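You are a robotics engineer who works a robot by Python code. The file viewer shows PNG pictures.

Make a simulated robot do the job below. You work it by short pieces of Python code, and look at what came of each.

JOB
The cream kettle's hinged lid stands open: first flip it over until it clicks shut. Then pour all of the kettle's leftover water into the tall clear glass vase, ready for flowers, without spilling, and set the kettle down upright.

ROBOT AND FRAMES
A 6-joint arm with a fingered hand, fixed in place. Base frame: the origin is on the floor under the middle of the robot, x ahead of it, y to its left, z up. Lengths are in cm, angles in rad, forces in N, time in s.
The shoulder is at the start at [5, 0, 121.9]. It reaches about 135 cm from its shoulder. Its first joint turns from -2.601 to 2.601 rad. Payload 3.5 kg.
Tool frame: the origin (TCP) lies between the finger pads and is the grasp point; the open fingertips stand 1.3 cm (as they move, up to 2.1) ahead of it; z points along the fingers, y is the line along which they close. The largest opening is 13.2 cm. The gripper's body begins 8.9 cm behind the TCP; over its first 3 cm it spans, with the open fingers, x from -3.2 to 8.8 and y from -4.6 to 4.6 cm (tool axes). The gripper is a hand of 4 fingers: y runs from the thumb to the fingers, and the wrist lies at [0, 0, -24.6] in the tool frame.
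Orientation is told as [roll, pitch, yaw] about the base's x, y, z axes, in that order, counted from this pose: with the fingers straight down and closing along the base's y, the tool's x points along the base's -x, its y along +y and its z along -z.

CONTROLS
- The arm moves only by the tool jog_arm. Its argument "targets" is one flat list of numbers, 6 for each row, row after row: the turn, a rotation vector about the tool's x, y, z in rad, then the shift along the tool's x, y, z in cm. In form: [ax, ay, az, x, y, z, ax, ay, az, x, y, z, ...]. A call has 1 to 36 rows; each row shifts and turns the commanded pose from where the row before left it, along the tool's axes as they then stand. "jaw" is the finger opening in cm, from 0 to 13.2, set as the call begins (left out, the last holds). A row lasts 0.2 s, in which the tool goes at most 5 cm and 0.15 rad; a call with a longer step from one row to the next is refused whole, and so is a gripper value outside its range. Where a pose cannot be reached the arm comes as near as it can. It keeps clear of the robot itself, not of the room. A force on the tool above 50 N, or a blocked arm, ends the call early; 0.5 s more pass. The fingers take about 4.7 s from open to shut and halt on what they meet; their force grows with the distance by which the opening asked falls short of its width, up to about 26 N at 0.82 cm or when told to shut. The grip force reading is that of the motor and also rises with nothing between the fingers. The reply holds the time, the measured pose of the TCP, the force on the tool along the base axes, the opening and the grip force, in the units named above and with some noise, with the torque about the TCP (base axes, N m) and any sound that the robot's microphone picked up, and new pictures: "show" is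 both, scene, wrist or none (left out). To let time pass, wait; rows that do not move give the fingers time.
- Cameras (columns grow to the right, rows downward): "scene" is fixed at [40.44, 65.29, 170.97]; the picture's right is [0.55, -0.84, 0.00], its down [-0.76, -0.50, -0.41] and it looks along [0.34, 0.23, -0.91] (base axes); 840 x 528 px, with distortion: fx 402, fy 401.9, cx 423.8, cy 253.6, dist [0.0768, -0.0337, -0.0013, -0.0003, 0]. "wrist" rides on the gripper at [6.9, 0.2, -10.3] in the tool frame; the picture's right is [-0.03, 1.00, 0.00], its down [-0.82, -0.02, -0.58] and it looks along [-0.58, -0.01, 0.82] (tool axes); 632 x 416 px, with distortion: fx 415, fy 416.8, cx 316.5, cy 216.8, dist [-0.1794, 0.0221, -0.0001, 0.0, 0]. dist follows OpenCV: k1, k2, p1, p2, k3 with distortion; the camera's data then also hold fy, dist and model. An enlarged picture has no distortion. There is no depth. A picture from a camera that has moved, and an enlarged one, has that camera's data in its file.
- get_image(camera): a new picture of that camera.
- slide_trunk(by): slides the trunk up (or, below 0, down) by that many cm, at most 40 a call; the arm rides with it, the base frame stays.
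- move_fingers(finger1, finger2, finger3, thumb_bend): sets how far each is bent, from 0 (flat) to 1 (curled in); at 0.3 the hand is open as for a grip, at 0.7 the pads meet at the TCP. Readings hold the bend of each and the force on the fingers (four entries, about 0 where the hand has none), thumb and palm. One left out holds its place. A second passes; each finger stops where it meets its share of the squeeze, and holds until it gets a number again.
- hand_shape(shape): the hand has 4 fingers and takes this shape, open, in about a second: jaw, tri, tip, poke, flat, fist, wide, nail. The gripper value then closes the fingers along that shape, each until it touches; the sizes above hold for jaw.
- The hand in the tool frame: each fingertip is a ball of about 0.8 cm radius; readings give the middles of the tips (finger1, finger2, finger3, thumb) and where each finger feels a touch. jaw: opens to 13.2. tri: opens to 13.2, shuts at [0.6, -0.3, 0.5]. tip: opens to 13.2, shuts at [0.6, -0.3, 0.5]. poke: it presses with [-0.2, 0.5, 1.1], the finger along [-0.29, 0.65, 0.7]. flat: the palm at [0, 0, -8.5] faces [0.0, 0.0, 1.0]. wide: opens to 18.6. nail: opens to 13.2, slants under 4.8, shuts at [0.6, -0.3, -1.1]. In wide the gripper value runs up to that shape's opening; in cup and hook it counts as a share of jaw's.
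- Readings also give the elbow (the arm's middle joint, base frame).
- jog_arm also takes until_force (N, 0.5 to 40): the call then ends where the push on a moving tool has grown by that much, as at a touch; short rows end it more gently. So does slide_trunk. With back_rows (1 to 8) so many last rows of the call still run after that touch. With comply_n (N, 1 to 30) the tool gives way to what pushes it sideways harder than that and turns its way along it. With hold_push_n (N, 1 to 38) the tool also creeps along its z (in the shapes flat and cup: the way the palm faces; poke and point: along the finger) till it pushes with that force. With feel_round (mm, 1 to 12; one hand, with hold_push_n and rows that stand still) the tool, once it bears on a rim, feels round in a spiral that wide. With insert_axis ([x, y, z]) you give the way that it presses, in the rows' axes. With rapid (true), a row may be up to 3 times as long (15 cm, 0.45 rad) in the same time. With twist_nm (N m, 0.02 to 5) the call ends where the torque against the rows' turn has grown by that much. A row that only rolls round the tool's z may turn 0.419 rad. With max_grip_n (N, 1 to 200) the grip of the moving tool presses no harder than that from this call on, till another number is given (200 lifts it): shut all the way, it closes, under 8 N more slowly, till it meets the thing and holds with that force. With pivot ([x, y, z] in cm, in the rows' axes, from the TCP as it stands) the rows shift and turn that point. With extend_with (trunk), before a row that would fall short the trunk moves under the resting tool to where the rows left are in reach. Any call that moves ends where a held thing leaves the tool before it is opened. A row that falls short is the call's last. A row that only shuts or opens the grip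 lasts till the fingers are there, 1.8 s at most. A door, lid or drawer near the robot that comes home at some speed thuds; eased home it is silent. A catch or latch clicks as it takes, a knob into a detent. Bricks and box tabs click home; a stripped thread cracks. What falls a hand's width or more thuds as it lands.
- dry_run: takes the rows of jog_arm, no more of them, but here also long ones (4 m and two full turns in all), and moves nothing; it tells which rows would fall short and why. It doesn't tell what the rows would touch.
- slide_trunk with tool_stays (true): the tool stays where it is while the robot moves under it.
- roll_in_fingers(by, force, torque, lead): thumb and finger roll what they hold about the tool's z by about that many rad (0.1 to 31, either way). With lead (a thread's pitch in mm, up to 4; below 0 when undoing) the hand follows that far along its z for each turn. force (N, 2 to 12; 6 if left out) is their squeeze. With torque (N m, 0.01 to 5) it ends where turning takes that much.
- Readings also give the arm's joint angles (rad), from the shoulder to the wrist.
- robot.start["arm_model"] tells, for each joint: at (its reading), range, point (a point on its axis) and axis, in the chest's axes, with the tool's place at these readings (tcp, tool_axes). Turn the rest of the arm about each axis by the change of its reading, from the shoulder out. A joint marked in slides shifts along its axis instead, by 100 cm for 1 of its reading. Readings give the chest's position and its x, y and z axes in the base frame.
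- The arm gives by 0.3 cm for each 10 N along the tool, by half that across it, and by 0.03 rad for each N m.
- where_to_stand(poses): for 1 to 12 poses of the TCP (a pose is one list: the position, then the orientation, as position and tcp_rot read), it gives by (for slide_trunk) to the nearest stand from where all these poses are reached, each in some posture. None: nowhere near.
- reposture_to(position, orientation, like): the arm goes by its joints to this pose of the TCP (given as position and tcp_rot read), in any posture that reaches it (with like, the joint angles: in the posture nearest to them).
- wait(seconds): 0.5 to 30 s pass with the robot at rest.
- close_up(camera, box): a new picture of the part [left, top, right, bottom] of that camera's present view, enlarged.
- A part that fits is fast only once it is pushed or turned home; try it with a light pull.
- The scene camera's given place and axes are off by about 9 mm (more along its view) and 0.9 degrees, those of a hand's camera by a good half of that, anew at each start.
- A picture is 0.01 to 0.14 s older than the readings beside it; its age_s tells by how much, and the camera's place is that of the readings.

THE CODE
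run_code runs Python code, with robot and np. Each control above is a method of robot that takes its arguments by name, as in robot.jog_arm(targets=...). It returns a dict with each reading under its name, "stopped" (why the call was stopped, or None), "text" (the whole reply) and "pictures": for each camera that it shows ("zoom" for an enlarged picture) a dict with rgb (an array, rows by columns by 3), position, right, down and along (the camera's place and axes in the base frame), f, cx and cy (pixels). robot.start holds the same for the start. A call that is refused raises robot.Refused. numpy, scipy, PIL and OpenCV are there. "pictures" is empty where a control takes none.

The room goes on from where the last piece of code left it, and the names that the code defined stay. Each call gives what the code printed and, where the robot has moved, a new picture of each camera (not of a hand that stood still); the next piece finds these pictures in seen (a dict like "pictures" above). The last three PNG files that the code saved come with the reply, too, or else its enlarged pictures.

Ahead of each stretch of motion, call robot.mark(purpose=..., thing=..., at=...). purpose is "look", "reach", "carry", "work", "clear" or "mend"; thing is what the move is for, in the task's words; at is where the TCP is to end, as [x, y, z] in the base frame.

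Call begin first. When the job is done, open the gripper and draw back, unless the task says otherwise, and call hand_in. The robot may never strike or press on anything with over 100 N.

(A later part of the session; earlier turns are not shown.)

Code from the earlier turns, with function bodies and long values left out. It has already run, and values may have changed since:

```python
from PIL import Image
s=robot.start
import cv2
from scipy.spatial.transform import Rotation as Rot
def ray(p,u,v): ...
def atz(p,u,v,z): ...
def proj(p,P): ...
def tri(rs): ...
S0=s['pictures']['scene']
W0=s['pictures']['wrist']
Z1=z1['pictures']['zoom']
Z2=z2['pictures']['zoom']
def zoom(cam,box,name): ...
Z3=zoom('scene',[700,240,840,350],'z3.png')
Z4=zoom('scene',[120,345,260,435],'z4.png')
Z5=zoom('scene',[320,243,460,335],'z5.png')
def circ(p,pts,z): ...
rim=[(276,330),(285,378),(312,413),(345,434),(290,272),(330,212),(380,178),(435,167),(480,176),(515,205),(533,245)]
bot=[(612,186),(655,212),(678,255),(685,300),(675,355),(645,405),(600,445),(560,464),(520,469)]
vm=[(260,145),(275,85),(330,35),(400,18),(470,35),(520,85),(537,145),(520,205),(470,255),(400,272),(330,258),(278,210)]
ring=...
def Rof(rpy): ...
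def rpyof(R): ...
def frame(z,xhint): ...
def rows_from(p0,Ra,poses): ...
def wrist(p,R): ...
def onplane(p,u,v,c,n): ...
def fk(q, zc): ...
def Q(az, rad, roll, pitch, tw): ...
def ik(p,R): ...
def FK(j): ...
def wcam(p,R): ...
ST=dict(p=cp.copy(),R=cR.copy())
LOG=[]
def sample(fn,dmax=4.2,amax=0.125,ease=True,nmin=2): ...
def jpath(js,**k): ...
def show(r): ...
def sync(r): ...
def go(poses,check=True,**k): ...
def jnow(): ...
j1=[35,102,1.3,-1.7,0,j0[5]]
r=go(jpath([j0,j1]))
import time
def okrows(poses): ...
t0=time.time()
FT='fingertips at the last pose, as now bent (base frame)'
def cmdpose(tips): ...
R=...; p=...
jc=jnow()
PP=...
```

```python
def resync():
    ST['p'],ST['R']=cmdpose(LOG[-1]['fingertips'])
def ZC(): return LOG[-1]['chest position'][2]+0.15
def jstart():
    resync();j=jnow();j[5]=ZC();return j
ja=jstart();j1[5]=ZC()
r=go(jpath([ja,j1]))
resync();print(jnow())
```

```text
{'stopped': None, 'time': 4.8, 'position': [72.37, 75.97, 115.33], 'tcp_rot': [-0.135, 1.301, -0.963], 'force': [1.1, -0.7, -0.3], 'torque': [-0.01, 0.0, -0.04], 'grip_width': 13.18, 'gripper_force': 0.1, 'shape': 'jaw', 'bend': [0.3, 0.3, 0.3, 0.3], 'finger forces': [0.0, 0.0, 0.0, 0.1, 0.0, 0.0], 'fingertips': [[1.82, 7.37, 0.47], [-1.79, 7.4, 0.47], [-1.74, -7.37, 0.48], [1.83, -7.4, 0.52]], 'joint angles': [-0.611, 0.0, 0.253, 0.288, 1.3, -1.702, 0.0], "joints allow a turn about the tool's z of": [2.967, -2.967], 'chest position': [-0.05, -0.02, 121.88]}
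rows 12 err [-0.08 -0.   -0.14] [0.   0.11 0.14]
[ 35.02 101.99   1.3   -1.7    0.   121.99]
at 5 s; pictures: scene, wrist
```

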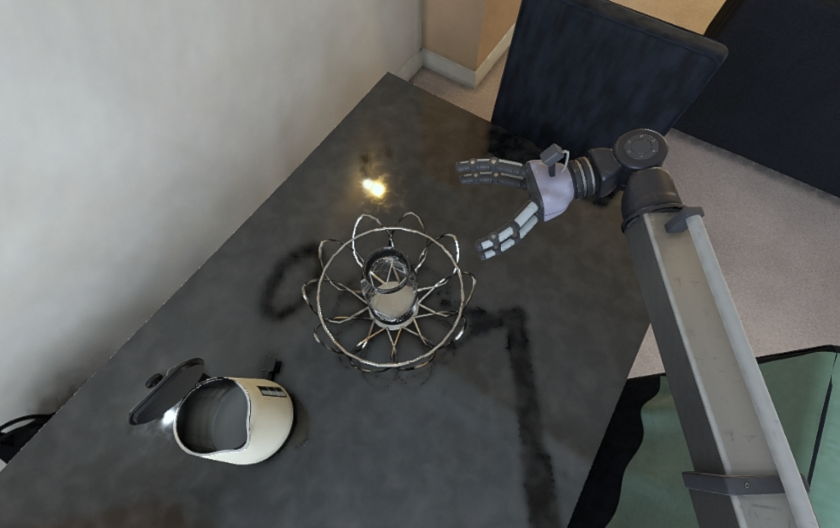

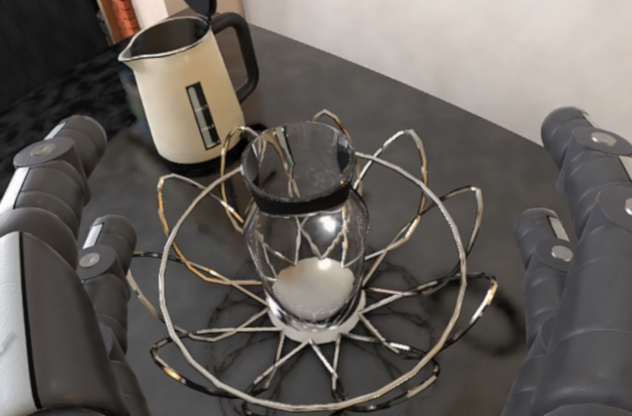

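```python
W2=seen['wrist'];S2=seen['scene'];r2=r
ZA=zoom('wrist',[60,0,330,180],'za.png')
ZB=zoom('wrist',[200,105,400,235],'zb.png')
ZS2=zoom('scene',[430,140,640,272],'zc.png')
```

```text
at 5 s; pictures: za.png, zb.png, zc.png
```

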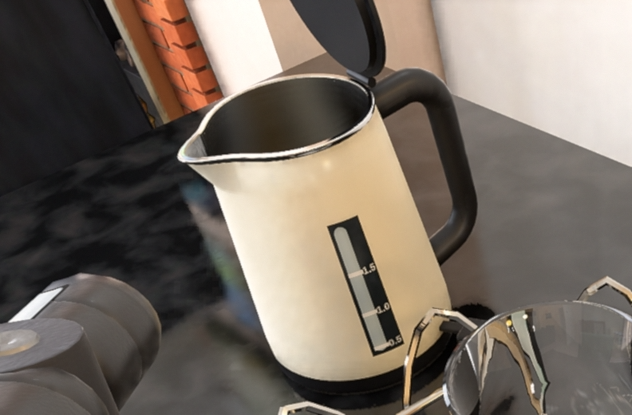

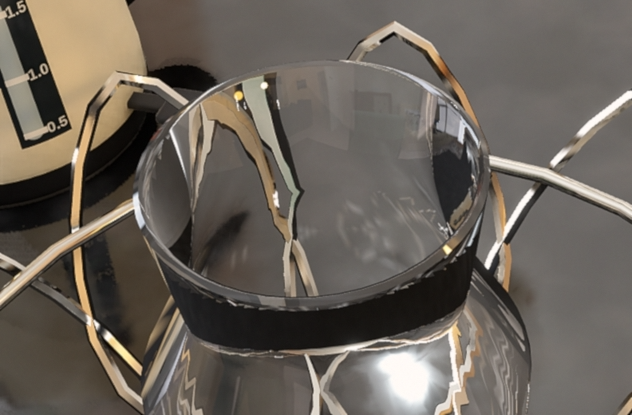

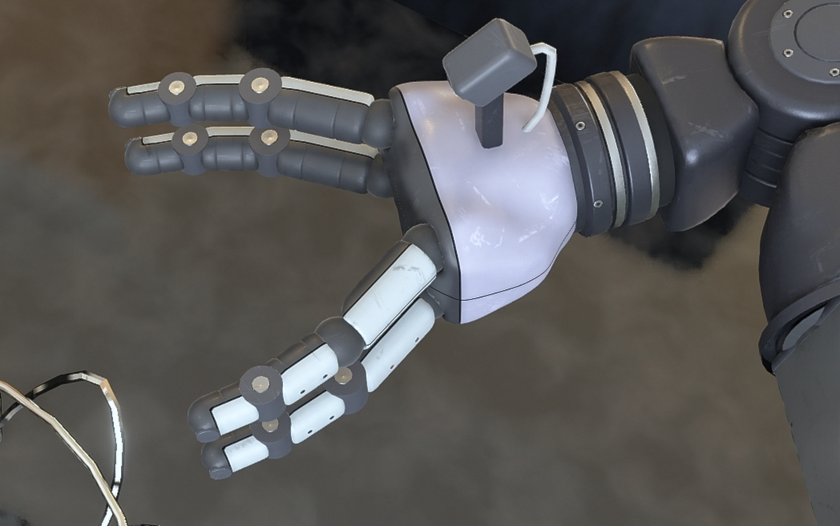

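```python
from scipy.optimize import least_squares
def pose(r): return np.array(r['position']),Rof(r['tcp_rot'])
def fixS(p,x):
    d=dict(p);R=Rot.from_rotvec(x[3:6]).as_matrix();d['position']=p['position']+x[:3]
    for k in('right','down','along'): d[k]=R@p[k]
    return d
def fixW(p,x):
    d=dict(p);C=np.c_[p['right'],p['down'],p['along']];d['position']=p['position']+C@x[6:9]
    C2=C@Rot.from_rotvec(x[9:12]).as_matrix();d['right'],d['down'],d['along']=C2.T
    return d
def fix(p,x): return fixS(p,x) if abs(p['position'][2]-170.97)<.1 else fixW(p,x)
def tipw(r,i): p,R=pose(r);return p+R@np.array(r['fingertips'][i])
known=[(Z3,(200,277),tipw(s,0),3),(Z3,(226,203),tipw(s,1),3),(ZS2,(126,107),tipw(r2,0),3),(ZS2,(142,156),tipw(r2,1),3),(ZS2,(219,457),tipw(r2,2),3),(ZS2,(207,416),tipw(r2,3),3),
 (W2,(567,131),tipw(r2,0),3),(W2,(535,229),tipw(r2,1),3),(W2,(116,236),tipw(r2,2),3),(W2,(81,140),tipw(r2,3),3)]
points={'corner':[(S0,(695,218),1),(W0,(432,328),1)],'spout':[(Z1,(526,418),4),(ZA,(178,156),2)]}
circles={'vase':([60.5,87,101,4.5],[(Z5,vm,3),(ZB,[(134,195),(150,146),(200,98),(270,68),(340,60),(410,73),(465,108),(490,165),(478,222),(440,265),(380,295),(300,308),(230,298),(170,262)],2)]),
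 'rim':([24,97,96,6.2],[(Z1,rim,2),(ZA,[(375,102),(360,84),(320,73),(280,77),(240,91),(211,112),(365,123),(335,141),(300,153)],1.5)]),
 'ring':([60.4,87,88,15.6],[(Z2,ring,2),(W2,[(161,285),(175,228),(220,181),(380,160),(435,197),(464,265),(445,335),(390,388),(300,408),(215,397),(175,340)],1.5)])}
def bundle():
    x0=np.r_[np.zeros(12),np.concatenate([tri([ray(p,*uv) for p,uv,_ in v])[0] for v in points.values()]),np.concatenate([v[0] for v in circles.values()])]
    def res(x):
        o=list(x[:3]/.6)+list(x[3:6]/.009)+list(x[6:9]/.35)+list(x[9:12]/.006)
        for p,uv,P,sg in known: o+=list((proj(fix(p,x),P)[0]-uv)/sg)
        i=12
        for v in points.values():
            for p,uv,sg in v: o+=list((proj(fix(p,x),x[i:i+3])[0]-uv)/sg)
            i+=3
        for _,v in circles.values():
            c=x[i:i+4];i+=4
            for p,pts,sg in v:
                q=fix(p,x)
                for uv in pts:
                    P=atz(q,*uv,c[2]);a=np.arctan2(P[1]-c[1],P[0]-c[0])+np.array([0,.01])
                    U=proj(q,np.c_[c[0]+c[3]*np.cos(a),c[1]+c[3]*np.sin(a),[c[2]]*2]);t=U[1]-U[0];t/=np.linalg.norm(t);e=U[0]-uv
                    o.append((e[0]*t[1]-e[1]*t[0])/sg)
        return np.array(o)
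    so=least_squares(res,x0,loss='soft_l1',x_scale='jac');x=so.x
    print('rms',np.sqrt(np.mean(so.fun**2)),'S',x[:3],np.degrees(x[3:6]),'W',x[6:9],np.degrees(x[9:12]));print(so.fun[12:12+2*len(known)])
    i=12;out={}
    for k in points: out[k]=x[i:i+3];i+=3
    for k in circles: out[k]=x[i:i+4];i+=4
    print(out);return x[:12],out
X,G=bundle()
c=np.r_[G['rim'][:2],0];h=np.r_[G['rim'][:2]-G['spout'][:2],0];h/=np.linalg.norm(h);n=np.array([h[1],-h[0],0]);print(h)
for q in [(372,82),(380,100),(412,84),(438,97),(452,150),(464,205),(452,235),(436,253),(441,150),(466,150)]:
    P=onplane(fix(ZA,X),*q,c,n);print(q,P,round((P-c)@h,2))
```

```text
rms 0.9852359185601322 S [-1.12  0.01  0.35] [-0.52 -0.67 -0.52] W [-0.15  0.3   0.07] [-0.44 -0.4  -0.18]
[ 0.43 -0.57 -0.15  0.25  0.18  0.53 -0.39  0.16  0.04 -0.17 -0.16  1.35  0.13  0.51  1.01 -0.2  -0.51 -0.75  0.18  0.16]
{'corner': array([121.73,  34.01,  79.77]), 'spout': array([23.95, 87.41, 99.18]), 'vase': array([ 60.17,  85.76, 102.55,   4.47]), 'rim': array([24.71, 95.49, 98.97,  5.92]), 'ring': array([60.14, 85.6 , 89.72, 15.39])}
[0.09 1.   0.  ]
(372, 82) [ 25.33 102.15  98.73] 6.69
(380, 100) [ 25.36 102.4   97.34] 6.94
(412, 84) [ 25.63 105.29  97.47] 9.85
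(438, 97) [ 25.81 107.26  95.78] 11.82
(452, 150) [ 25.84 107.52  91.35] 12.09
(464, 205) [ 25.84 107.59  86.29] 12.15
(452, 235) [ 25.67 105.78  84.19] 10.34
(436, 253) [ 25.49 103.83  83.34] 8.38
(441, 150) [ 25.74 106.52  91.76] 11.08
(466, 150) [ 25.96 108.84  90.81] 13.41
at 5 s; pictures: none, as the robot has not moved
```

```python
ja=jstart();j2=[57.5,110.3,1.2,-1.68,0.1,ZC()]
p,R=FK(j2);w=wcam(p,R);print(p,proj(w,[[24.7,95.5,99],[24,87.4,99],[25.8,107.5,90],[25,104,111]]))
r=go(jpath([ja,j2]))
r3=r
```

```text
[ 43.56 103.03 113.15] [[153.73 193.38]
 [ 68.78 234.88]
 [305.56 196.33]
 [192.39  18.86]]
{'stopped': None, 'time': 7.7, 'position': [43.49, 103.03, 113.03], 'tcp_rot': [-0.351, 1.177, -0.827], 'force': [0.5, 0.7, 0.2], 'torque': [-0.03, 0.03, 0.0], 'grip_width': 13.18, 'gripper_force': 0.2, 'shape': 'jaw', 'bend': [0.3, 0.3, 0.3, 0.3], 'finger forces': [0.0, 0.0, 0.0, 0.0, 0.1, 0.0], 'fingertips': [[1.82, 7.37, 0.47], [-1.79, 7.4, 0.47], [-1.74, -7.37, 0.48], [1.83, -7.4, 0.52]], 'joint angles': [-1.004, 0.0, 0.305, 0.318, 1.203, -1.682, 0.099], "joints allow a turn about the tool's z of": [2.793, -2.967], 'chest position': [-0.06, -0.02, 121.88]}
rows 12 err [-0.07  0.   -0.12] [ 0.02 -0.01  0.04]
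at 8 s; pictures: scene, wrist
```

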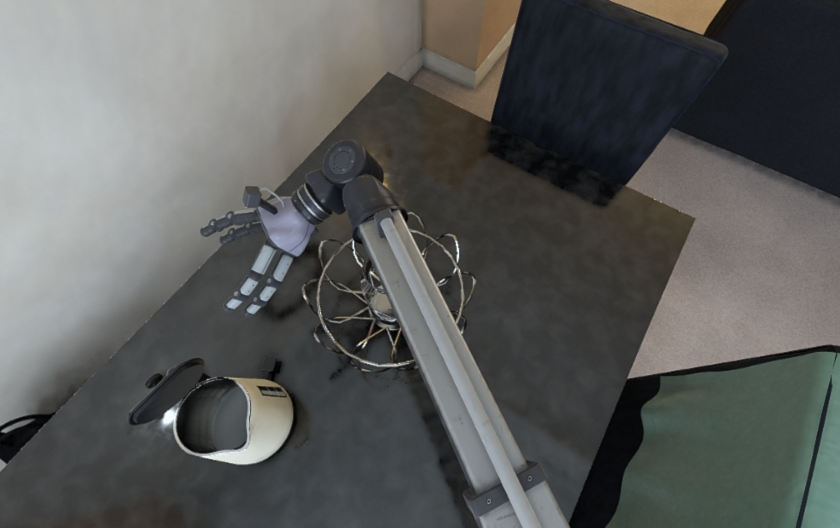

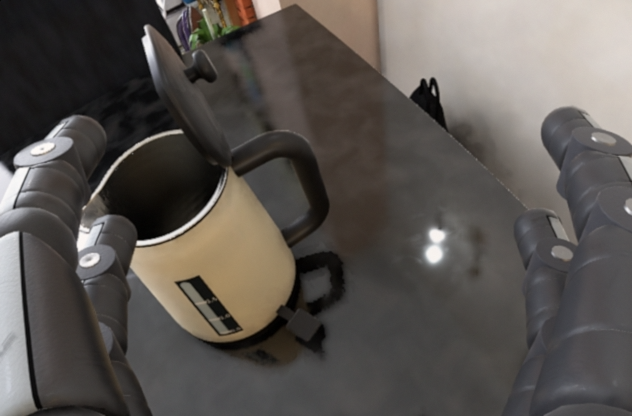

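```python
W3=seen['wrist'];S3=seen['scene']
ZD=zoom('wrist',[80,10,360,200],'zd.png')
ZE=zoom('wrist',[60,115,400,360],'ze.png')
ZS3=zoom('scene',[160,190,370,322],'zf.png')
```

```text
at 8 s; pictures: zd.png, ze.png, zf.png
```

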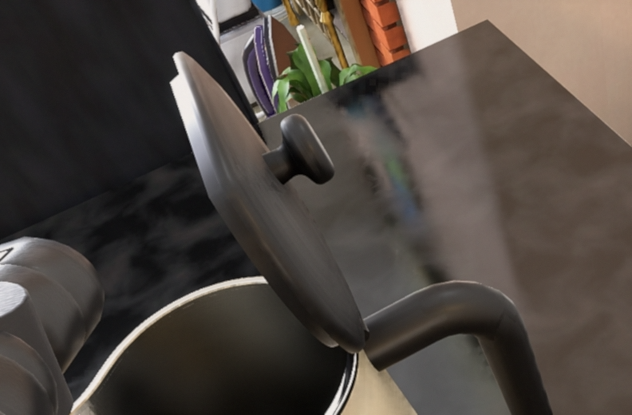

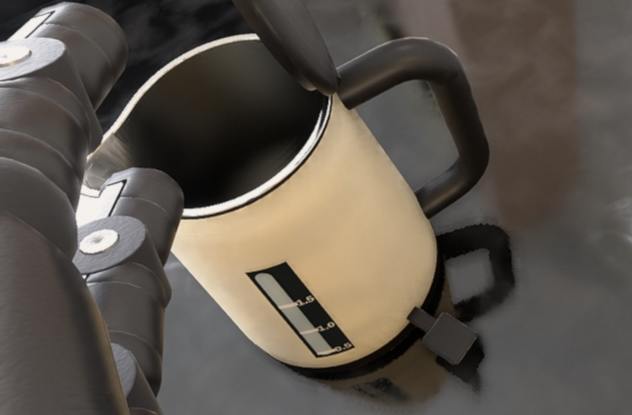

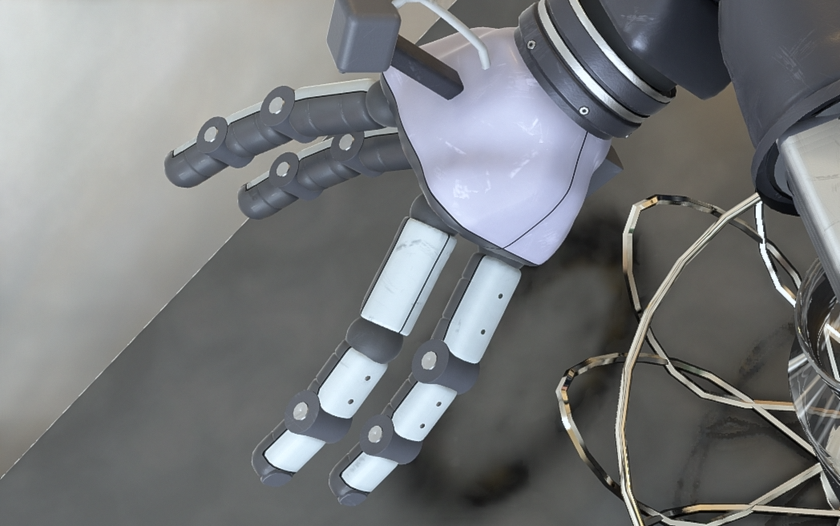

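```python
known+= [(ZS3,(184,168),tipw(r3,0),3),(ZS3,(256,201),tipw(r3,1),3),(ZS3,(349,483),tipw(r3,2),3),(ZS3,(272,463),tipw(r3,3),3)]
points.update(pa=[(Z1,(583,97),2),(ZE,(477,334),2)],pb=[(Z1,(624,101),2),(ZE,(455,365),2)],
 g1=[(Z1,(555,198),1.5),(ZA,(358,215),1),(ZE,(286,262),1)],g2=[(Z1,(577,232),1.5),(ZA,(328,226),1),(ZE,(246,273),1)],
 g3=[(Z1,(638,205),1.5),(ZA,(403,344),1),(ZE,(354,347),1)],g4=[(Z1,(661,241),1.5),(ZA,(373,356),1),(ZE,(316,358),1)],
 knob=[(Z4,(212,205),4),(ZD,(307,149),2)])
circles['rim'][1].append((ZE,[(255,34),(215,40),(170,61),(140,92),(332,105),(322,142),(290,180),(245,205),(195,217)],1.5))
circles['bot']=([24.7,95.5,81,7.9],[(Z1,bot,2),(ZA,[(280,362),(300,375),(330,381),(370,377),(400,366)],1.5),(ZE,[(285,362),(320,368),(360,357),(395,334),(430,285),(437,255)],1.5)])
X,G=bundle()
c=np.r_[G['rim'][:2],0];h=np.r_[G['rim'][:2]-G['spout'][:2],0];h/=np.linalg.norm(h);n=np.array([h[1],-h[0],0]);print(h,(G['knob']-c)@h,(G['knob']-c)@n)
for im,qs in((ZA,[(372,82),(380,100),(412,84),(438,97),(452,150),(464,205),(452,235),(436,253),(441,150),(466,150)]),(ZE,[(345,90),(405,55),(445,70),(460,110),(475,155),(458,183),(423,204)]),(ZD,[(180,52),(172,82),(362,335),(275,165),(320,142)]),(Z4,[(315,160),(500,190)])):
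  print()
  for q in qs:
    P=onplane(fix(im,X),*q,c,n);print(q,P,round((P-c)@h,2))
```

```text
rms 0.8821495201960794 S [-1.19 -0.18  0.7 ] [-0.37 -0.58 -0.44] W [-0.15  0.32  0.11] [-0.16 -0.39 -0.3 ]
[ 0.37 -0.76 -0.16  0.13  0.66  1.15  0.13  0.67  0.3  -0.18  0.04  1.41  0.4   1.03  1.22  0.41 -0.69 -0.43  0.08  0.34 -0.62  0.62 -1.07  0.01
 -1.46 -0.45 -0.56 -0.06]
{'corner': array([121.75,  34.07,  79.5 ]), 'spout': array([23.66, 87.51, 99.24]), 'pa': array([ 35.1 , 102.09,  81.81]), 'pb': array([36.26, 99.81, 81.96]), 'g1': array([30.99, 94.82, 94.06]), 'g2': array([30.36, 92.71, 94.05]), 'g3': array([32.13, 94.59, 83.16]), 'g4': array([31.42, 92.1 , 83.2 ]), 'knob': array([ 24.96, 102.92, 107.16]), 'vase': array([ 60.06,  85.87, 102.59,   4.49]), 'rim': array([24.41, 95.62, 99.05,  5.98]), 'ring': array([59.99, 85.77, 89.72, 15.45]), 'bot': array([24.41, 95.48, 81.33,  7.85])}
[0.09 1.   0.  ] 7.320429818499945 -0.12681362241226343

(372, 82) [ 25.03 102.32  98.86] 6.73
(380, 100) [ 25.05 102.57  97.46] 6.98
(412, 84) [ 25.32 105.48  97.61] 9.9
(438, 97) [ 25.51 107.45  95.93] 11.88
(452, 150) [ 25.53 107.73  91.49] 12.16
(464, 205) [ 25.54 107.81  86.42] 12.24
(452, 235) [ 25.37 106.01  84.31] 10.43
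(436, 253) [ 25.19 104.06  83.45] 8.47
(441, 150) [ 25.44 106.72  91.9 ] 11.15
(466, 150) [ 25.65 109.05  90.95] 13.49

(345, 90) [ 25.   101.94  97.31] 6.34
(405, 55) [ 25.35 105.73  97.94] 10.15
(445, 70) [ 25.52 107.65  95.56] 12.08
(460, 110) [ 25.54 107.87  91.65] 12.3
(475, 155) [ 25.56 108.04  86.43] 12.47
(458, 183) [ 25.4  106.27  84.08] 10.69
(423, 204) [ 25.12 103.33  83.48] 7.74

(180, 52) [ 24.88 100.69 111.57] 5.09
(172, 82) [ 24.82 100.05 110.86] 4.44
(362, 335) [ 24.97 101.69  98.24] 6.09
(275, 165) [ 24.97 101.67 107.12] 6.07
(320, 142) [ 25.13 103.39 107.28] 7.8

(315, 160) [ 25.45 106.88  97.9 ] 11.3
(500, 190) [ 25.62 108.66  83.67] 13.09
at 8 s; pictures: none, as the robot has not moved
```

```python
def Rbody(z): return np.interp(z,[81.3,99.05],[7.85,5.98])
Z4f=fix(Z4,X)
for nm,qs in dict(outer=[(541,470),(548,400),(580,330),(630,277),(670,252)],inner=[(556,470),(562,405),(595,335),(645,283),(680,262)]).items():
    o=[]
    for q in qs:
        zs=np.arange(78,92,.05);e=[abs(np.linalg.norm(atz(Z4f,*q,z)[:2]-c[:2])-(Rbody(z)-.3)) for z in zs];o.append(zs[np.argmin(e)])
    print(nm,np.array(o))
p2,R2=pose(r2);p3,R3=pose(r3)
for a,b in (((177,87),(211,135)),((260,86),(278,106)),((378,118),(385,103)),((261,384),(301,411))):
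    o1,d1=ray(fix(ZS2,X),*a);o2,d2=ray(fix(ZS3,X),*b)
    print(tri([(R2.T@(o1-p2),R2.T@d1),(R3.T@(o2-p3),R3.T@d2)]))
xs,ys=np.meshgrid(np.arange(-50,90,.4),np.arange(140,25,-.4));P=np.c_[xs.ravel(),ys.ravel(),np.full(xs.size,79.5)]
outs=[]
for im in (S0,W2,W3):
    q=fix(im,X);U=proj(q,P);D=P-q['position'];bad=(D@q['along'])/np.linalg.norm(D,axis=1)<.55;U[bad]=-1
    o=cv2.remap(im['rgb'],U[:,0].reshape(xs.shape).astype('f4'),U[:,1].reshape(xs.shape).astype('f4'),1,borderValue=(0,0,120))
    cv2.line(o,(int(55/.4),int(140/.4)),(int(48/.4),int(30/.4)),(255,0,0),1);outs.append(o)
Image.fromarray(np.hstack(outs)).save('map.png')
zoom('wrist',[0,0,200,200],'zg.png');
```

```text
outer [82.75 83.4  83.75 83.45 82.9 ]
inner [81.25 81.9  82.05 81.5  80.85]
(array([ 2.39,  7.3 , -1.69]), [0.05, 0.05])
(array([ 2.36,  6.19, -4.9 ]), [0.03, 0.03])
(array([ 1.81,  3.36, -8.9 ]), [0.13, 0.13])
(array([ 2.41, -6.83, -1.74]), [0.02, 0.02])
at 8 s; pictures: map.png, zg.png
```

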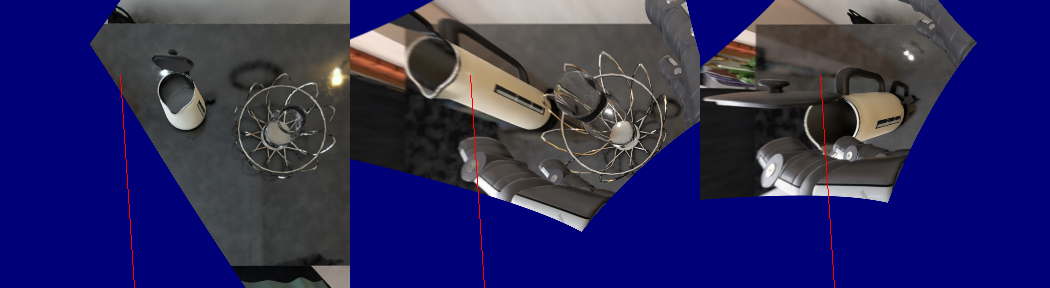

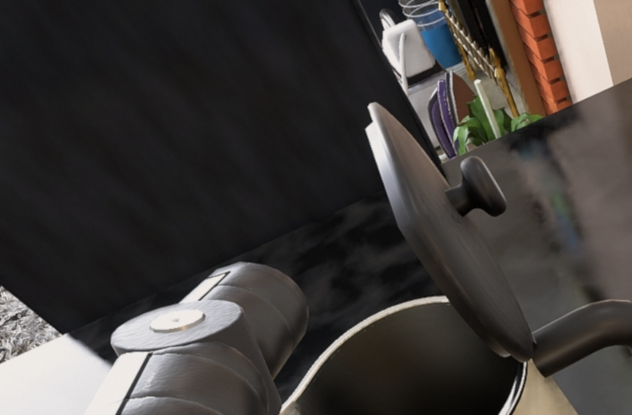

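```python
def T(*obs): 
    P,e=tri([ray(fix(im,X),*uv) for im,uv in obs]);print(P,e,'r %.2f lat %.2f'%((P-c)@h,(P-c)@n));return P
A=T((Z4,(80,388)),(ZD,(180,52)));B=T((Z4,(338,124)),(ZD,(217,190)));print((B-A)/np.linalg.norm(B-A),n)
T((ZA,(372,82)),(ZD,(366,335)))
T((ZA,(372,82)),(ZD,(366,335)),(Z4,(452,231)))
ZH=zoom('wrist',[180,110,300,190],'zh.png')
ZI=zoom('wrist',[120,15,260,125],'zi.png')
```

```text
[ 20.88 100.75 109.85] [0.06, 0.06] r 4.78 lat -3.99
[ 28.75  99.98 109.75] [0.34, 0.34] r 4.74 lat 3.92
[ 1.   -0.1  -0.01] [ 1.   -0.09  0.  ]
[ 26.09 101.75  99.3 ] [0.08, 0.08] r 6.25 lat 1.11
[ 26.37 101.53  99.39] [0.1, 0.26, 0.3] r 6.06 lat 1.41
at 8 s; pictures: zh.png, zi.png
```

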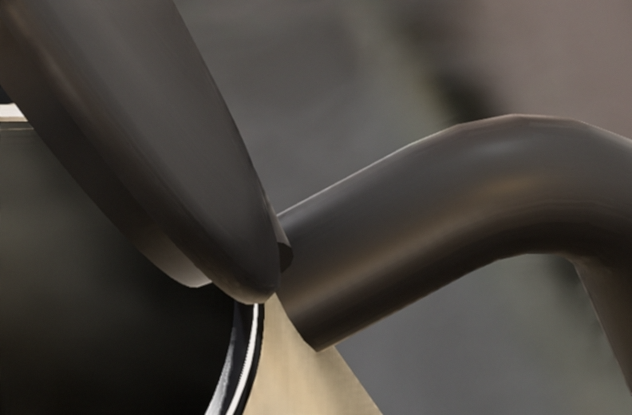

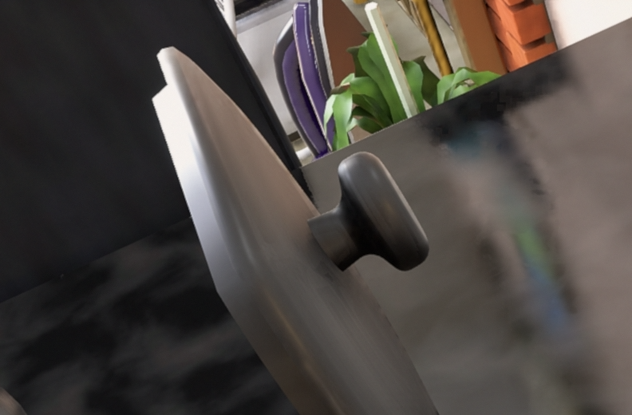

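```python
up=np.array([0,0,1.])
def K(r_,lat,z): return c+h*r_+n*lat+up*z
F2=np.array([-1.8,0.8,0.5])
def lidpose(phi,zc,s_=7.7,nn=1.35,lat=4.0):
    a=np.radians(phi);Tp=K(6.15-s_*np.cos(a)+nn*np.sin(a),lat,99.35+s_*np.sin(a)+nn*np.cos(a))
    sz=.6
    for i in range(30):
        z=0.17*h-sz*up-np.sqrt(1-sz*sz-.17**2)*n;R=frame(z,h+0.1*up);p=Tp-R@F2;sz=(zc-p[2])/24.64
    return p,R
for phi in (104,82,60,40,20,0,-5): p,R=lidpose(phi,ZC());print(phi,p,ik(p,R),R[:,0])
ja=jstart();jb=ik(*lidpose(104,ZC()))
PP=jpath([ja,jb],amax=0.075,dmax=1.5);print(len(PP))
# clearance of the tips to the lid while the jaw closes
for i,(p,R) in enumerate(PP):
    w=max(0,13.2-2.8*0.2*i)/2+.8
    tips=[p+R@np.array([x,y,.5]) for x in(1.8,-1.8) for y in(w,-w)]
    if i%3==0 or i==len(PP)-1: print(i,[(round((t-c)@h,1).item(),round((t-c)@n,1).item(),round(t[2],1).item()) for t in tips])
```

```text
104 [ 29.48 106.14 107.72] [ 66.46 109.25   0.95  -1.66   1.3  122.03] [0.18 0.97 0.17]
82 [ 29.25 103.24 108.39] [ 65.71 106.66   0.98  -1.68   1.3  122.03] [0.18 0.97 0.16]
60 [ 28.95 100.31 107.92] [ 65.37 103.76   0.96  -1.68   1.29 122.03] [0.18 0.97 0.16]
40 [ 28.66  97.98 106.56] [ 65.53 101.17   0.89  -1.66   1.28 122.03] [0.17 0.97 0.17]
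20 [ 28.36  96.27 104.46] [ 66.34  98.86   0.78  -1.62   1.27 122.03] [0.16 0.97 0.17]
0 [ 28.1   95.37 101.86] [ 68.1   96.96   0.61  -1.56   1.28 122.03] [0.14 0.98 0.17]
-5 [ 28.03  95.3  101.16] [ 68.74  96.55   0.56  -1.55   1.28 122.03] [0.13 0.98 0.17]
18
0 [(16.5, 20.1, 113.4), (3.2, 14.2, 115.7), (15.5, 21.1, 110.1), (2.2, 15.2, 112.3)]
3 [(16.1, 17.7, 111.3), (5.2, 11.9, 115.6), (14.4, 18.5, 108.2), (3.5, 12.8, 112.5)]
6 [(15.5, 15.0, 109.3), (7.3, 9.4, 115.0), (13.1, 15.6, 106.6), (5.0, 10.1, 112.4)]
9 [(14.7, 12.2, 107.7), (9.3, 7.0, 114.0), (11.8, 12.6, 105.6), (6.4, 7.5, 111.9)]
12 [(13.9, 9.4, 106.5), (11.0, 4.8, 112.5), (10.6, 9.5, 105.0), (7.7, 4.9, 111.0)]
15 [(13.2, 6.5, 105.6), (12.2, 2.7, 110.7), (9.7, 6.3, 104.8), (8.7, 2.5, 109.9)]
17 [(13.0, 5.4, 105.6), (12.6, 2.3, 109.8), (9.5, 5.1, 105.0), (9.0, 1.9, 109.2)]
at 8 s; pictures: scene, wrist
```

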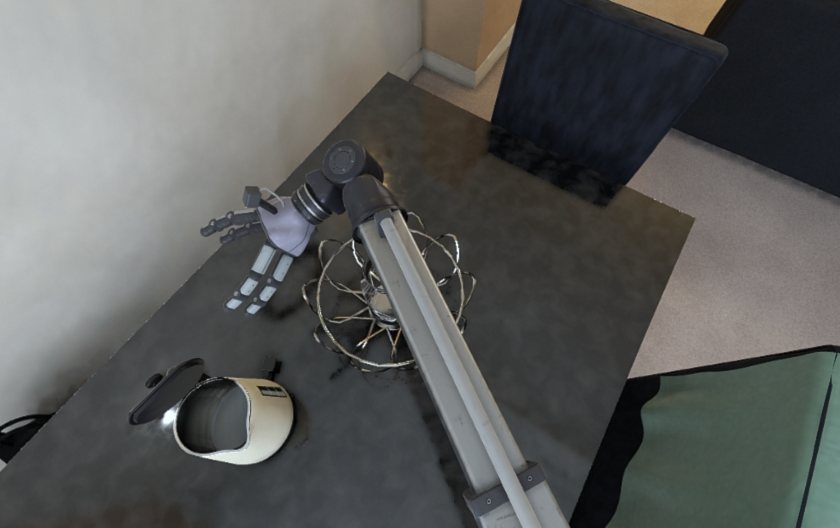

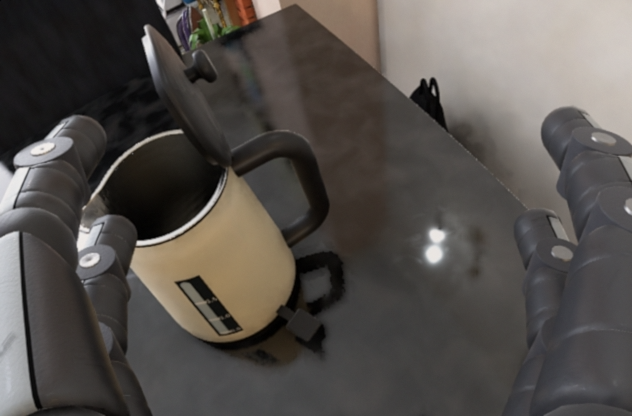

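```python
robot.mark(purpose='reach',thing="the kettle's hinged lid",at=[round(float(v),1) for v in PP[-1][0]])
r=go(PP,jaw=0);r4=r
```

```text
{'stopped': None, 'time': 11.8, 'position': [29.45, 106.12, 107.67], 'tcp_rot': [-0.94, 0.17, -1.755], 'force': [0.1, -0.8, -0.6], 'torque': [0.01, 0.02, 0.02], 'grip_width': 2.61, 'gripper_force': 0.1, 'shape': 'jaw', 'bend': [0.62, 0.62, 0.62, 0.61], 'finger forces': [0.0, 0.1, 0.0, 0.0, 0.0, 0.0], 'fingertips': [[1.82, 2.0, 0.66], [-1.83, 1.97, 0.62], [-1.82, -2.0, 0.66], [1.78, -2.44, 0.58]], 'joint angles': [-1.161, 0.0, 0.3, 0.311, 0.949, -1.656, 1.306], "joints allow a turn about the tool's z of": [1.571, -4.189], 'chest position': [-0.05, -0.02, 121.88]}
rows 18 err [-0.03 -0.02 -0.05] [ 0.22 -0.1  -0.09]
at 12 s; pictures: scene, wrist
```

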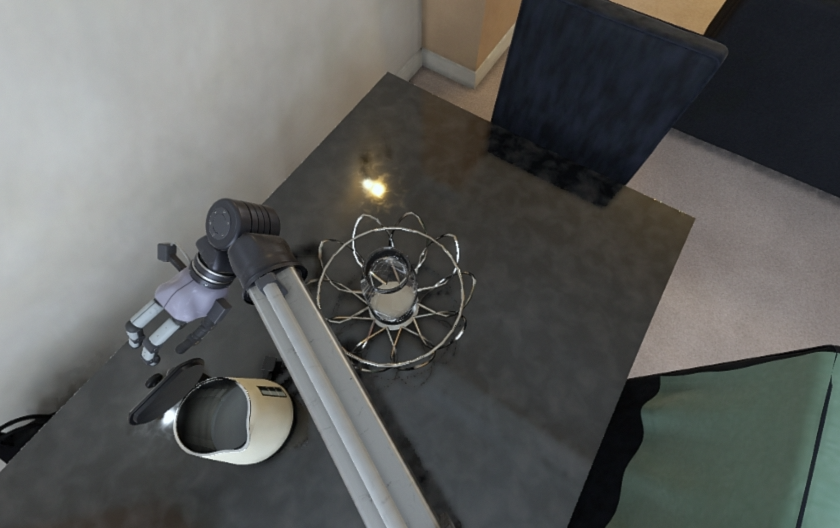

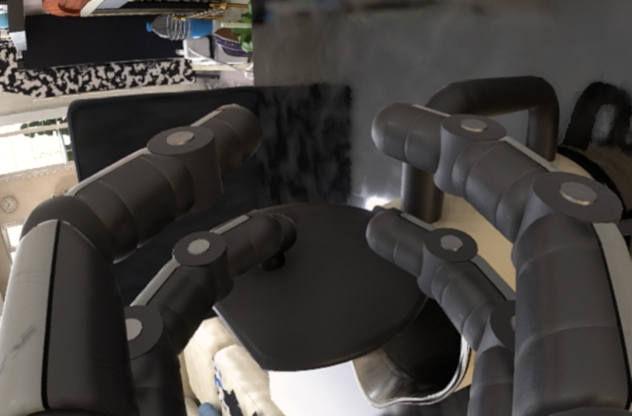

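```python
W4=seen['wrist'];S4=seen['scene']
zc=ZC()
PP=[lidpose(a,zc) for a in np.linspace(104,2,24)[1:]]
robot.mark(purpose='work',thing="the kettle's hinged lid",at=[round(float(v),1) for v in PP[-1][0]])
r=go(PP,until_force=3.5);print(r['text'])
```

```text
{'stopped': None, 'time': 17.7, 'position': [28.09, 95.28, 102.06], 'tcp_rot': [-0.611, 0.176, -1.72], 'force': [-0.3, 0.5, -0.1], 'torque': [-0.01, 0.0, 0.01], 'grip_width': 0.12, 'gripper_force': 2.9, 'shape': 'jaw', 'bend': [0.71, 0.71, 0.71, 0.69], 'finger forces': [0.0, 0.0, 0.0, 0.1, 0.1, 0.0], 'fingertips': [[1.79, 0.51, 0.47], [-1.71, 0.6, 0.44], [-1.76, -0.73, 0.5], [1.79, -0.78, 0.47]], 'joint angles': [-1.183, 0.0, 0.239, 0.25, 0.634, -1.567, 1.274], "joints allow a turn about the tool's z of": [1.745, -4.189], 'chest position': [-0.06, -0.03, 121.89], 'heard': 'click'}
rows 23 err [-0.03 -0.14 -0.07] [ 0.19  0.04 -0.32]
time: 17.7
position: [28.09, 95.28, 102.06]
tcp_rot: [-0.611, 0.176, -1.72]
force: [-0.3, 0.5, -0.1]
torque: [-0.01, 0.0, 0.01]
grip_width: 0.12
gripper_force: 2.9
shape: jaw
bend: [0.71, 0.71, 0.71, 0.69]
finger forces: [0.0, 0.0, 0.0, 0.1, 0.1, 0.0]
fingertips: [[1.79, 0.51, 0.47], [-1.71, 0.6, 0.44], [-1.76, -0.73, 0.5], [1.79, -0.78, 0.47]]
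joint angles: [-1.183, 0.0, 0.239, 0.25, 0.634, -1.567, 1.274]
elbow: [37.83, 80.63, 122.14]
joints allow a turn about the tool's z of: [1.745, -4.189]
trunk travel left (down, up): [-88.4, 8.6]
chest position: [-0.06, -0.03, 121.89]
chest axes: [[1.0, 0.0, 0.0001], [0.0, 1.0, 0.0001], [-0.0001, -0.0001, 1.0]]
heard: click
at 18 s; pictures: scene, wrist
```

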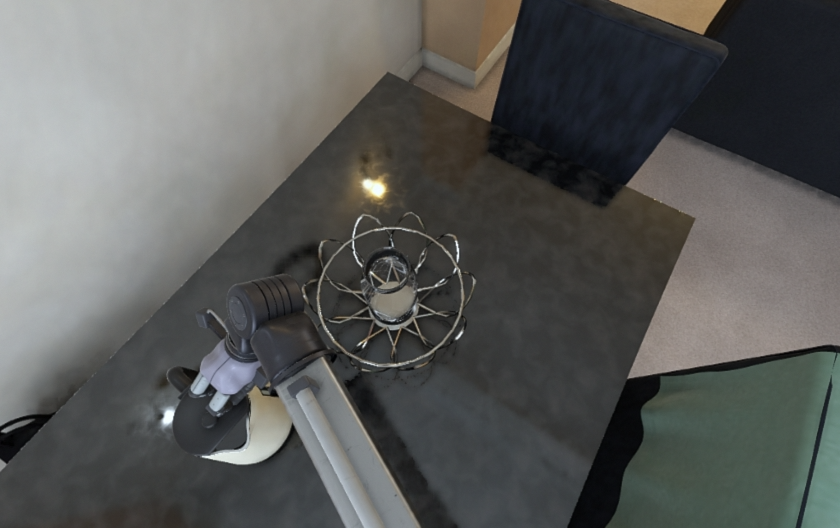

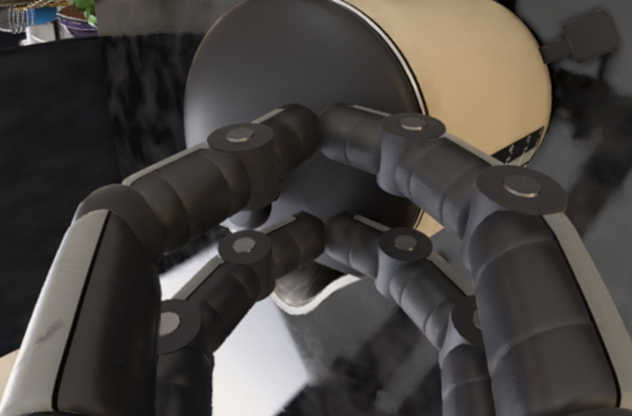

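```python
W5=seen['wrist'];S5=seen['scene'];r5=r
ZL=zoom('scene',[150,360,320,475],'zl.png')
q=fix(ZL,X)
im=ZL['rgb'].copy()
for P in [K(-4.4,-3.95,99.4),K(-4.4,3.95,99.4),K(-8.15,0,99.2),K(-1.45,0,101.6),K(11.3,0,97.5)]:
    u=proj(q,P)[0];cv2.circle(im,(int(u[0]),int(u[1])),3,(255,0,0),-1)
Image.fromarray(im).save('zl.png')
outs=[]
for im in (W4,W5):
    q=fix(im,X);o=im['rgb'].copy()
    for x in (-6,12):
      for y in range(20,125,10):
        P=np.array([x,y,79.5]);D=P-q['position']
        if D@q['along']/np.linalg.norm(D)>.6:
            u=proj(q,P)[0];cv2.circle(o,(int(u[0]),int(u[1])),2,(255,0,0),-1);cv2.putText(o,str(y),(int(u[0])+3,int(u[1])),0,.35,(255,255,0))
    outs.append(o)
Image.fromarray(np.hstack(outs)).save('map.png')
```

```text
at 18 s; pictures: zl.png, map.png
```

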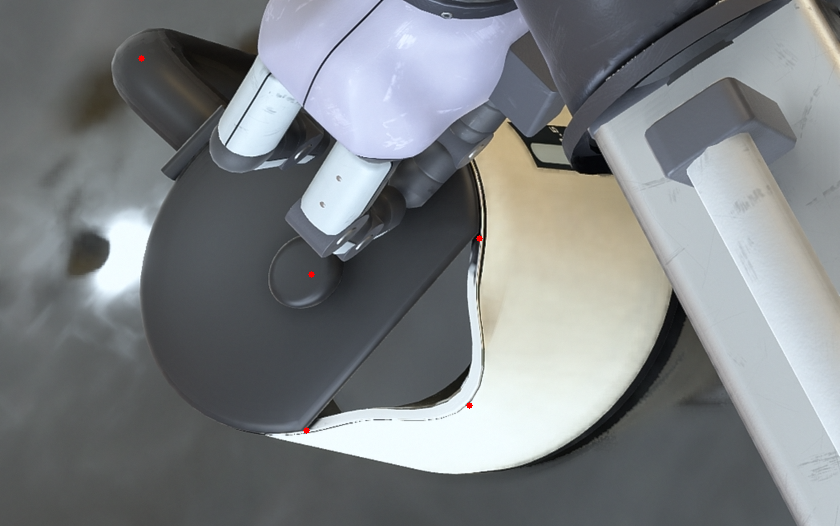

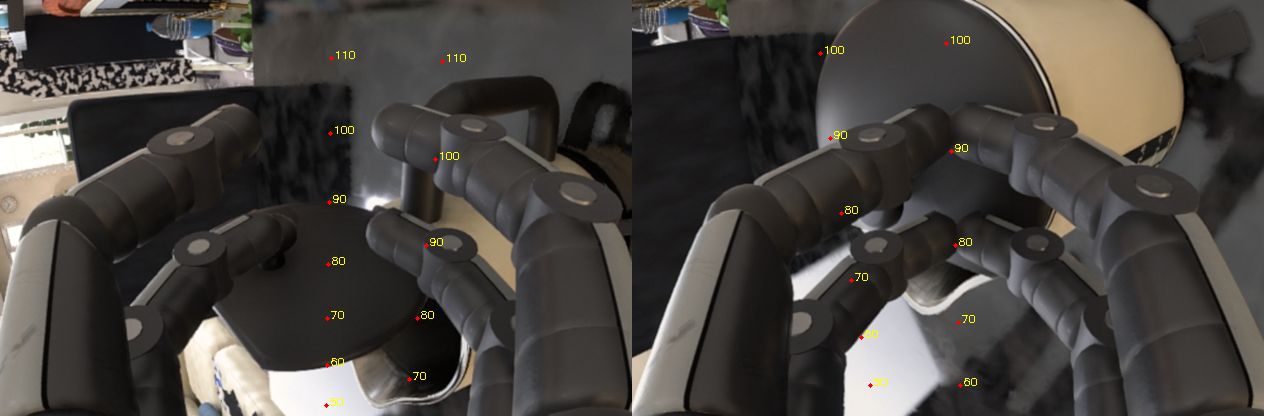

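```python
def ik2(p,R):  # flipped wrist (pitch>0)
    j=ik(p,R);wrap=lambda a:(a+np.pi)%(2*np.pi)-np.pi
    j[2]=wrap(j[2]+np.pi);j[3]=-j[3];j[4]=wrap(j[4]+np.pi);return j
Rg=frame(n,up);pg=K(12.2,0,93.2);print(pg,ik2(pg,Rg))
Rp=Rot.from_rotvec([0,0,0.035]).as_matrix()@Rg;pp=K(12.2,-6.5,93.2);jp=ik2(pp,Rp);print(jp)
ja=jstart();jp[5]=ZC();print(ja)
way=[ja,[67.5,96.5,1.1,-1.25,1.0,ZC()],[80,95,1.57,0,0.3,ZC()],jp]
PP=jpath(way,amax=0.135);print(len(PP))
for p,R in PP[::2]: print(p,R[:,2],R[:,0])
print(robot.dry_run(targets=rows_from(ST['p'],ST['R'],PP))['text'])
```

```text
[ 25.53 107.77  93.2 ] [ 92.08 110.11   1.57   1.7   -0.    93.2 ]
[ 95.48 110.29   1.57   1.72  -0.    93.2 ]
[ 67.85  97.08   0.63  -1.57   1.27 122.04]
27
[ 27.68  95.93 102.71] [-0.57  0.25 -0.78] [0.14 0.97 0.2 ]
[ 25.91  98.98 105.9 ] [-0.65  0.38 -0.65] [0.18 0.92 0.36]
[ 25.35 103.02 110.14] [-0.67  0.56 -0.48] [0.27 0.79 0.55]
[ 25.99 107.24 114.11] [-0.61  0.73 -0.32] [0.35 0.61 0.71]
[ 25.59 111.57 117.75] [-0.47  0.86 -0.17] [0.41 0.39 0.83]
[ 25.11 115.21 120.54] [-0.28  0.96 -0.06] [0.41 0.17 0.9 ]
[ 25.08 117.39 121.86] [-0.04  1.   -0.01] [0.36 0.02 0.93]
[ 26.   117.78 122.04] [0.21 0.98 0.  ] [ 0.28 -0.06  0.96]
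[ 27.28 117.17 122.04] [0.45 0.89 0.  ] [ 0.18 -0.09  0.98]
[ 27.94 115.99 122.05] [0.66 0.75 0.  ] [ 0.1  -0.09  0.99]
[ 27.49 114.27 122.05] [0.83 0.56 0.  ] [ 0.04 -0.06  1.  ]
[ 25.51 112.09 122.04] [0.94 0.33 0.  ] [ 0.01 -0.03  1.  ]
[ 21.7  109.63 122.04] [1.   0.07 0.  ] [ 0. -0.  1.]
[ 19.06 108.37 122.04] [ 1.   -0.06  0.  ] [-0.  0.  1.]
every row is in reach
fingertips at the last pose, as now bent (base frame): [[19.5, 107.9, 123.8], [19.4, 107.7, 120.2], [19.5, 109.1, 120.2], [19.6, 109.2, 123.8]]
at 18 s; pictures: scene, wrist
```

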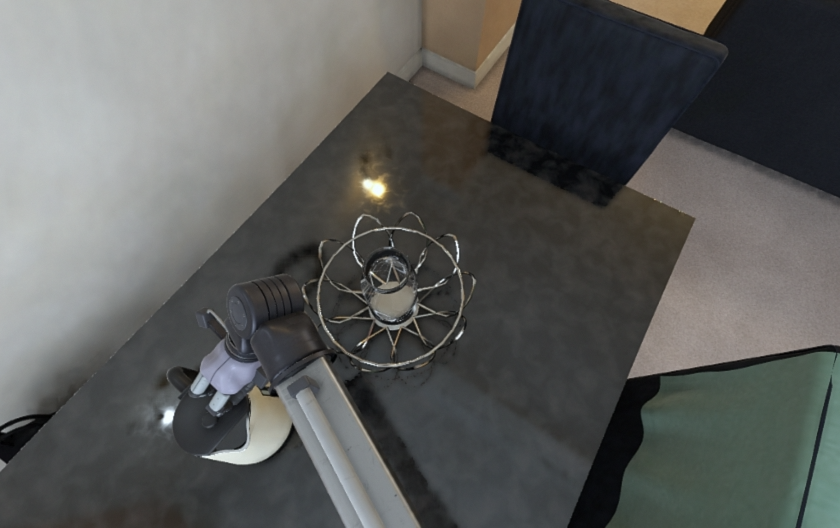

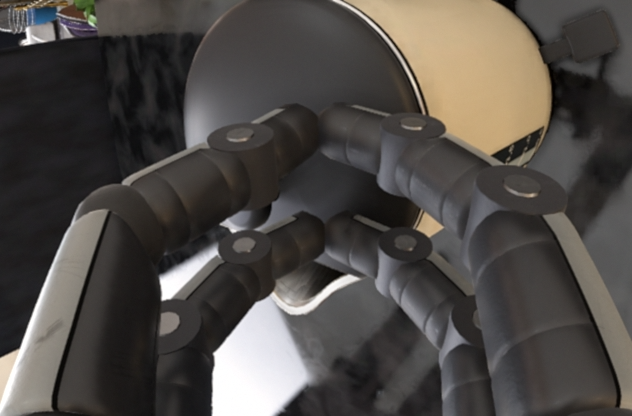

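```python
way=[ja,[66.3,97,0.83,-1.5,1.2,ZC()],[67.5,96.5,1.2,-1.1,0.95,ZC()],[80,95,1.57,0,0.3,ZC()],[89,101,1.57,0.95,0.05,ZC()],jp]
PP=jpath(way,amax=0.135);print(len(PP),[p for p,R in PP[:5]],max(p[1] for p,R in PP))
robot.mark(purpose='reach',thing="the cream kettle's handle",at=[round(float(v),1) for v in pg])
r=go(PP,jaw=5.0);r6=r
```

```text
27 [array([ 28.18,  95.73, 102.76]), array([ 28.33,  96.55, 104.04]), array([ 27.78,  98.32, 106.08]), array([ 27.06, 100.54, 108.15]), array([ 26.75, 102.89, 110.24])] 117.79558249864002
{'stopped': None, 'time': 23.6, 'position': [18.91, 108.34, 121.98], 'tcp_rot': [-1.465, 1.569, 1.621], 'force': [-0.7, -0.3, -0.1], 'torque': [0.03, 0.01, 0.01], 'grip_width': 4.88, 'gripper_force': 0.0, 'shape': 'jaw', 'bend': [0.55, 0.55, 0.55, 0.55], 'finger forces': [0.1, 0.0, 0.1, 0.1, 0.1, 0.1], 'fingertips': [[1.73, 3.2, 0.62], [-1.81, 3.26, 0.64], [-1.83, -3.25, 0.62], [1.82, -3.35, 0.61]], 'joint angles': [-1.667, 0.0, 0.307, 0.316, 1.571, 1.723, 0.002], "joints allow a turn about the tool's z of": [2.967, -2.967], 'chest position': [-0.05, -0.02, 121.89]}
rows 27 err [-0.15 -0.03 -0.06] [0.1  0.01 0.09]
at 24 s; pictures: scene, wrist
```

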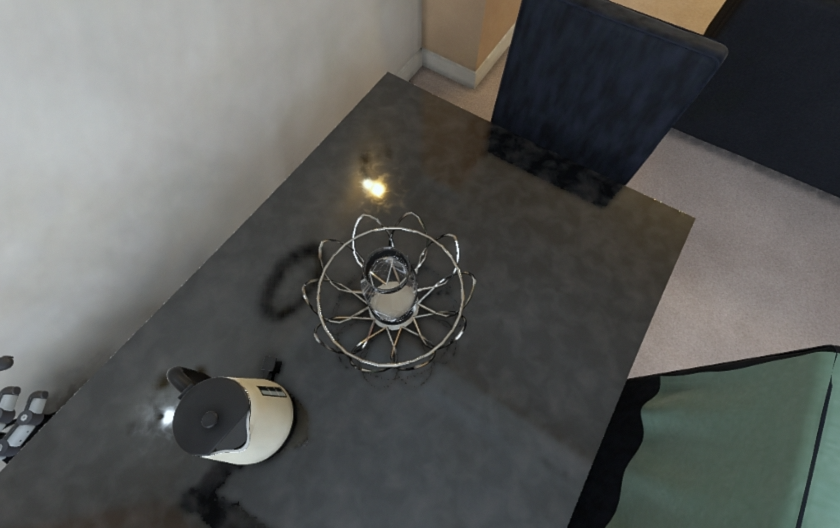

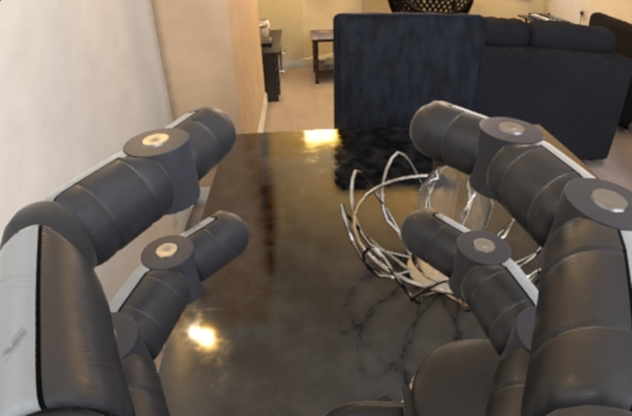

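```python
W6=seen['wrist'];S6=seen['scene']
Z1b=zoom('scene',[110,330,320,480],'z1b.png')
r=robot.slide_trunk(by=-28.7);show(r);r7=r
```

```text
{'stopped': None, 'time': 27.2, 'position': [19.02, 108.41, 93.22], 'tcp_rot': [-2.112, 1.568, 0.975], 'force': [0.3, 0.1, 0.1], 'torque': [-0.02, 0.0, 0.0], 'grip_width': 4.88, 'gripper_force': 0.0, 'shape': 'jaw', 'bend': [0.55, 0.55, 0.55, 0.55], 'finger forces': [0.0, 0.1, 0.1, 0.0, 0.0, 0.0], 'fingertips': [[1.73, 3.2, 0.62], [-1.81, 3.26, 0.64], [-1.83, -3.25, 0.62], [1.82, -3.35, 0.61]], 'joint angles': [-1.667, 0.0, 0.307, 0.316, 1.569, 1.723, 0.002], 'chest position': [0.0, 0.02, 93.2]}
at 27 s; pictures: scene, wrist, z1b.png
```

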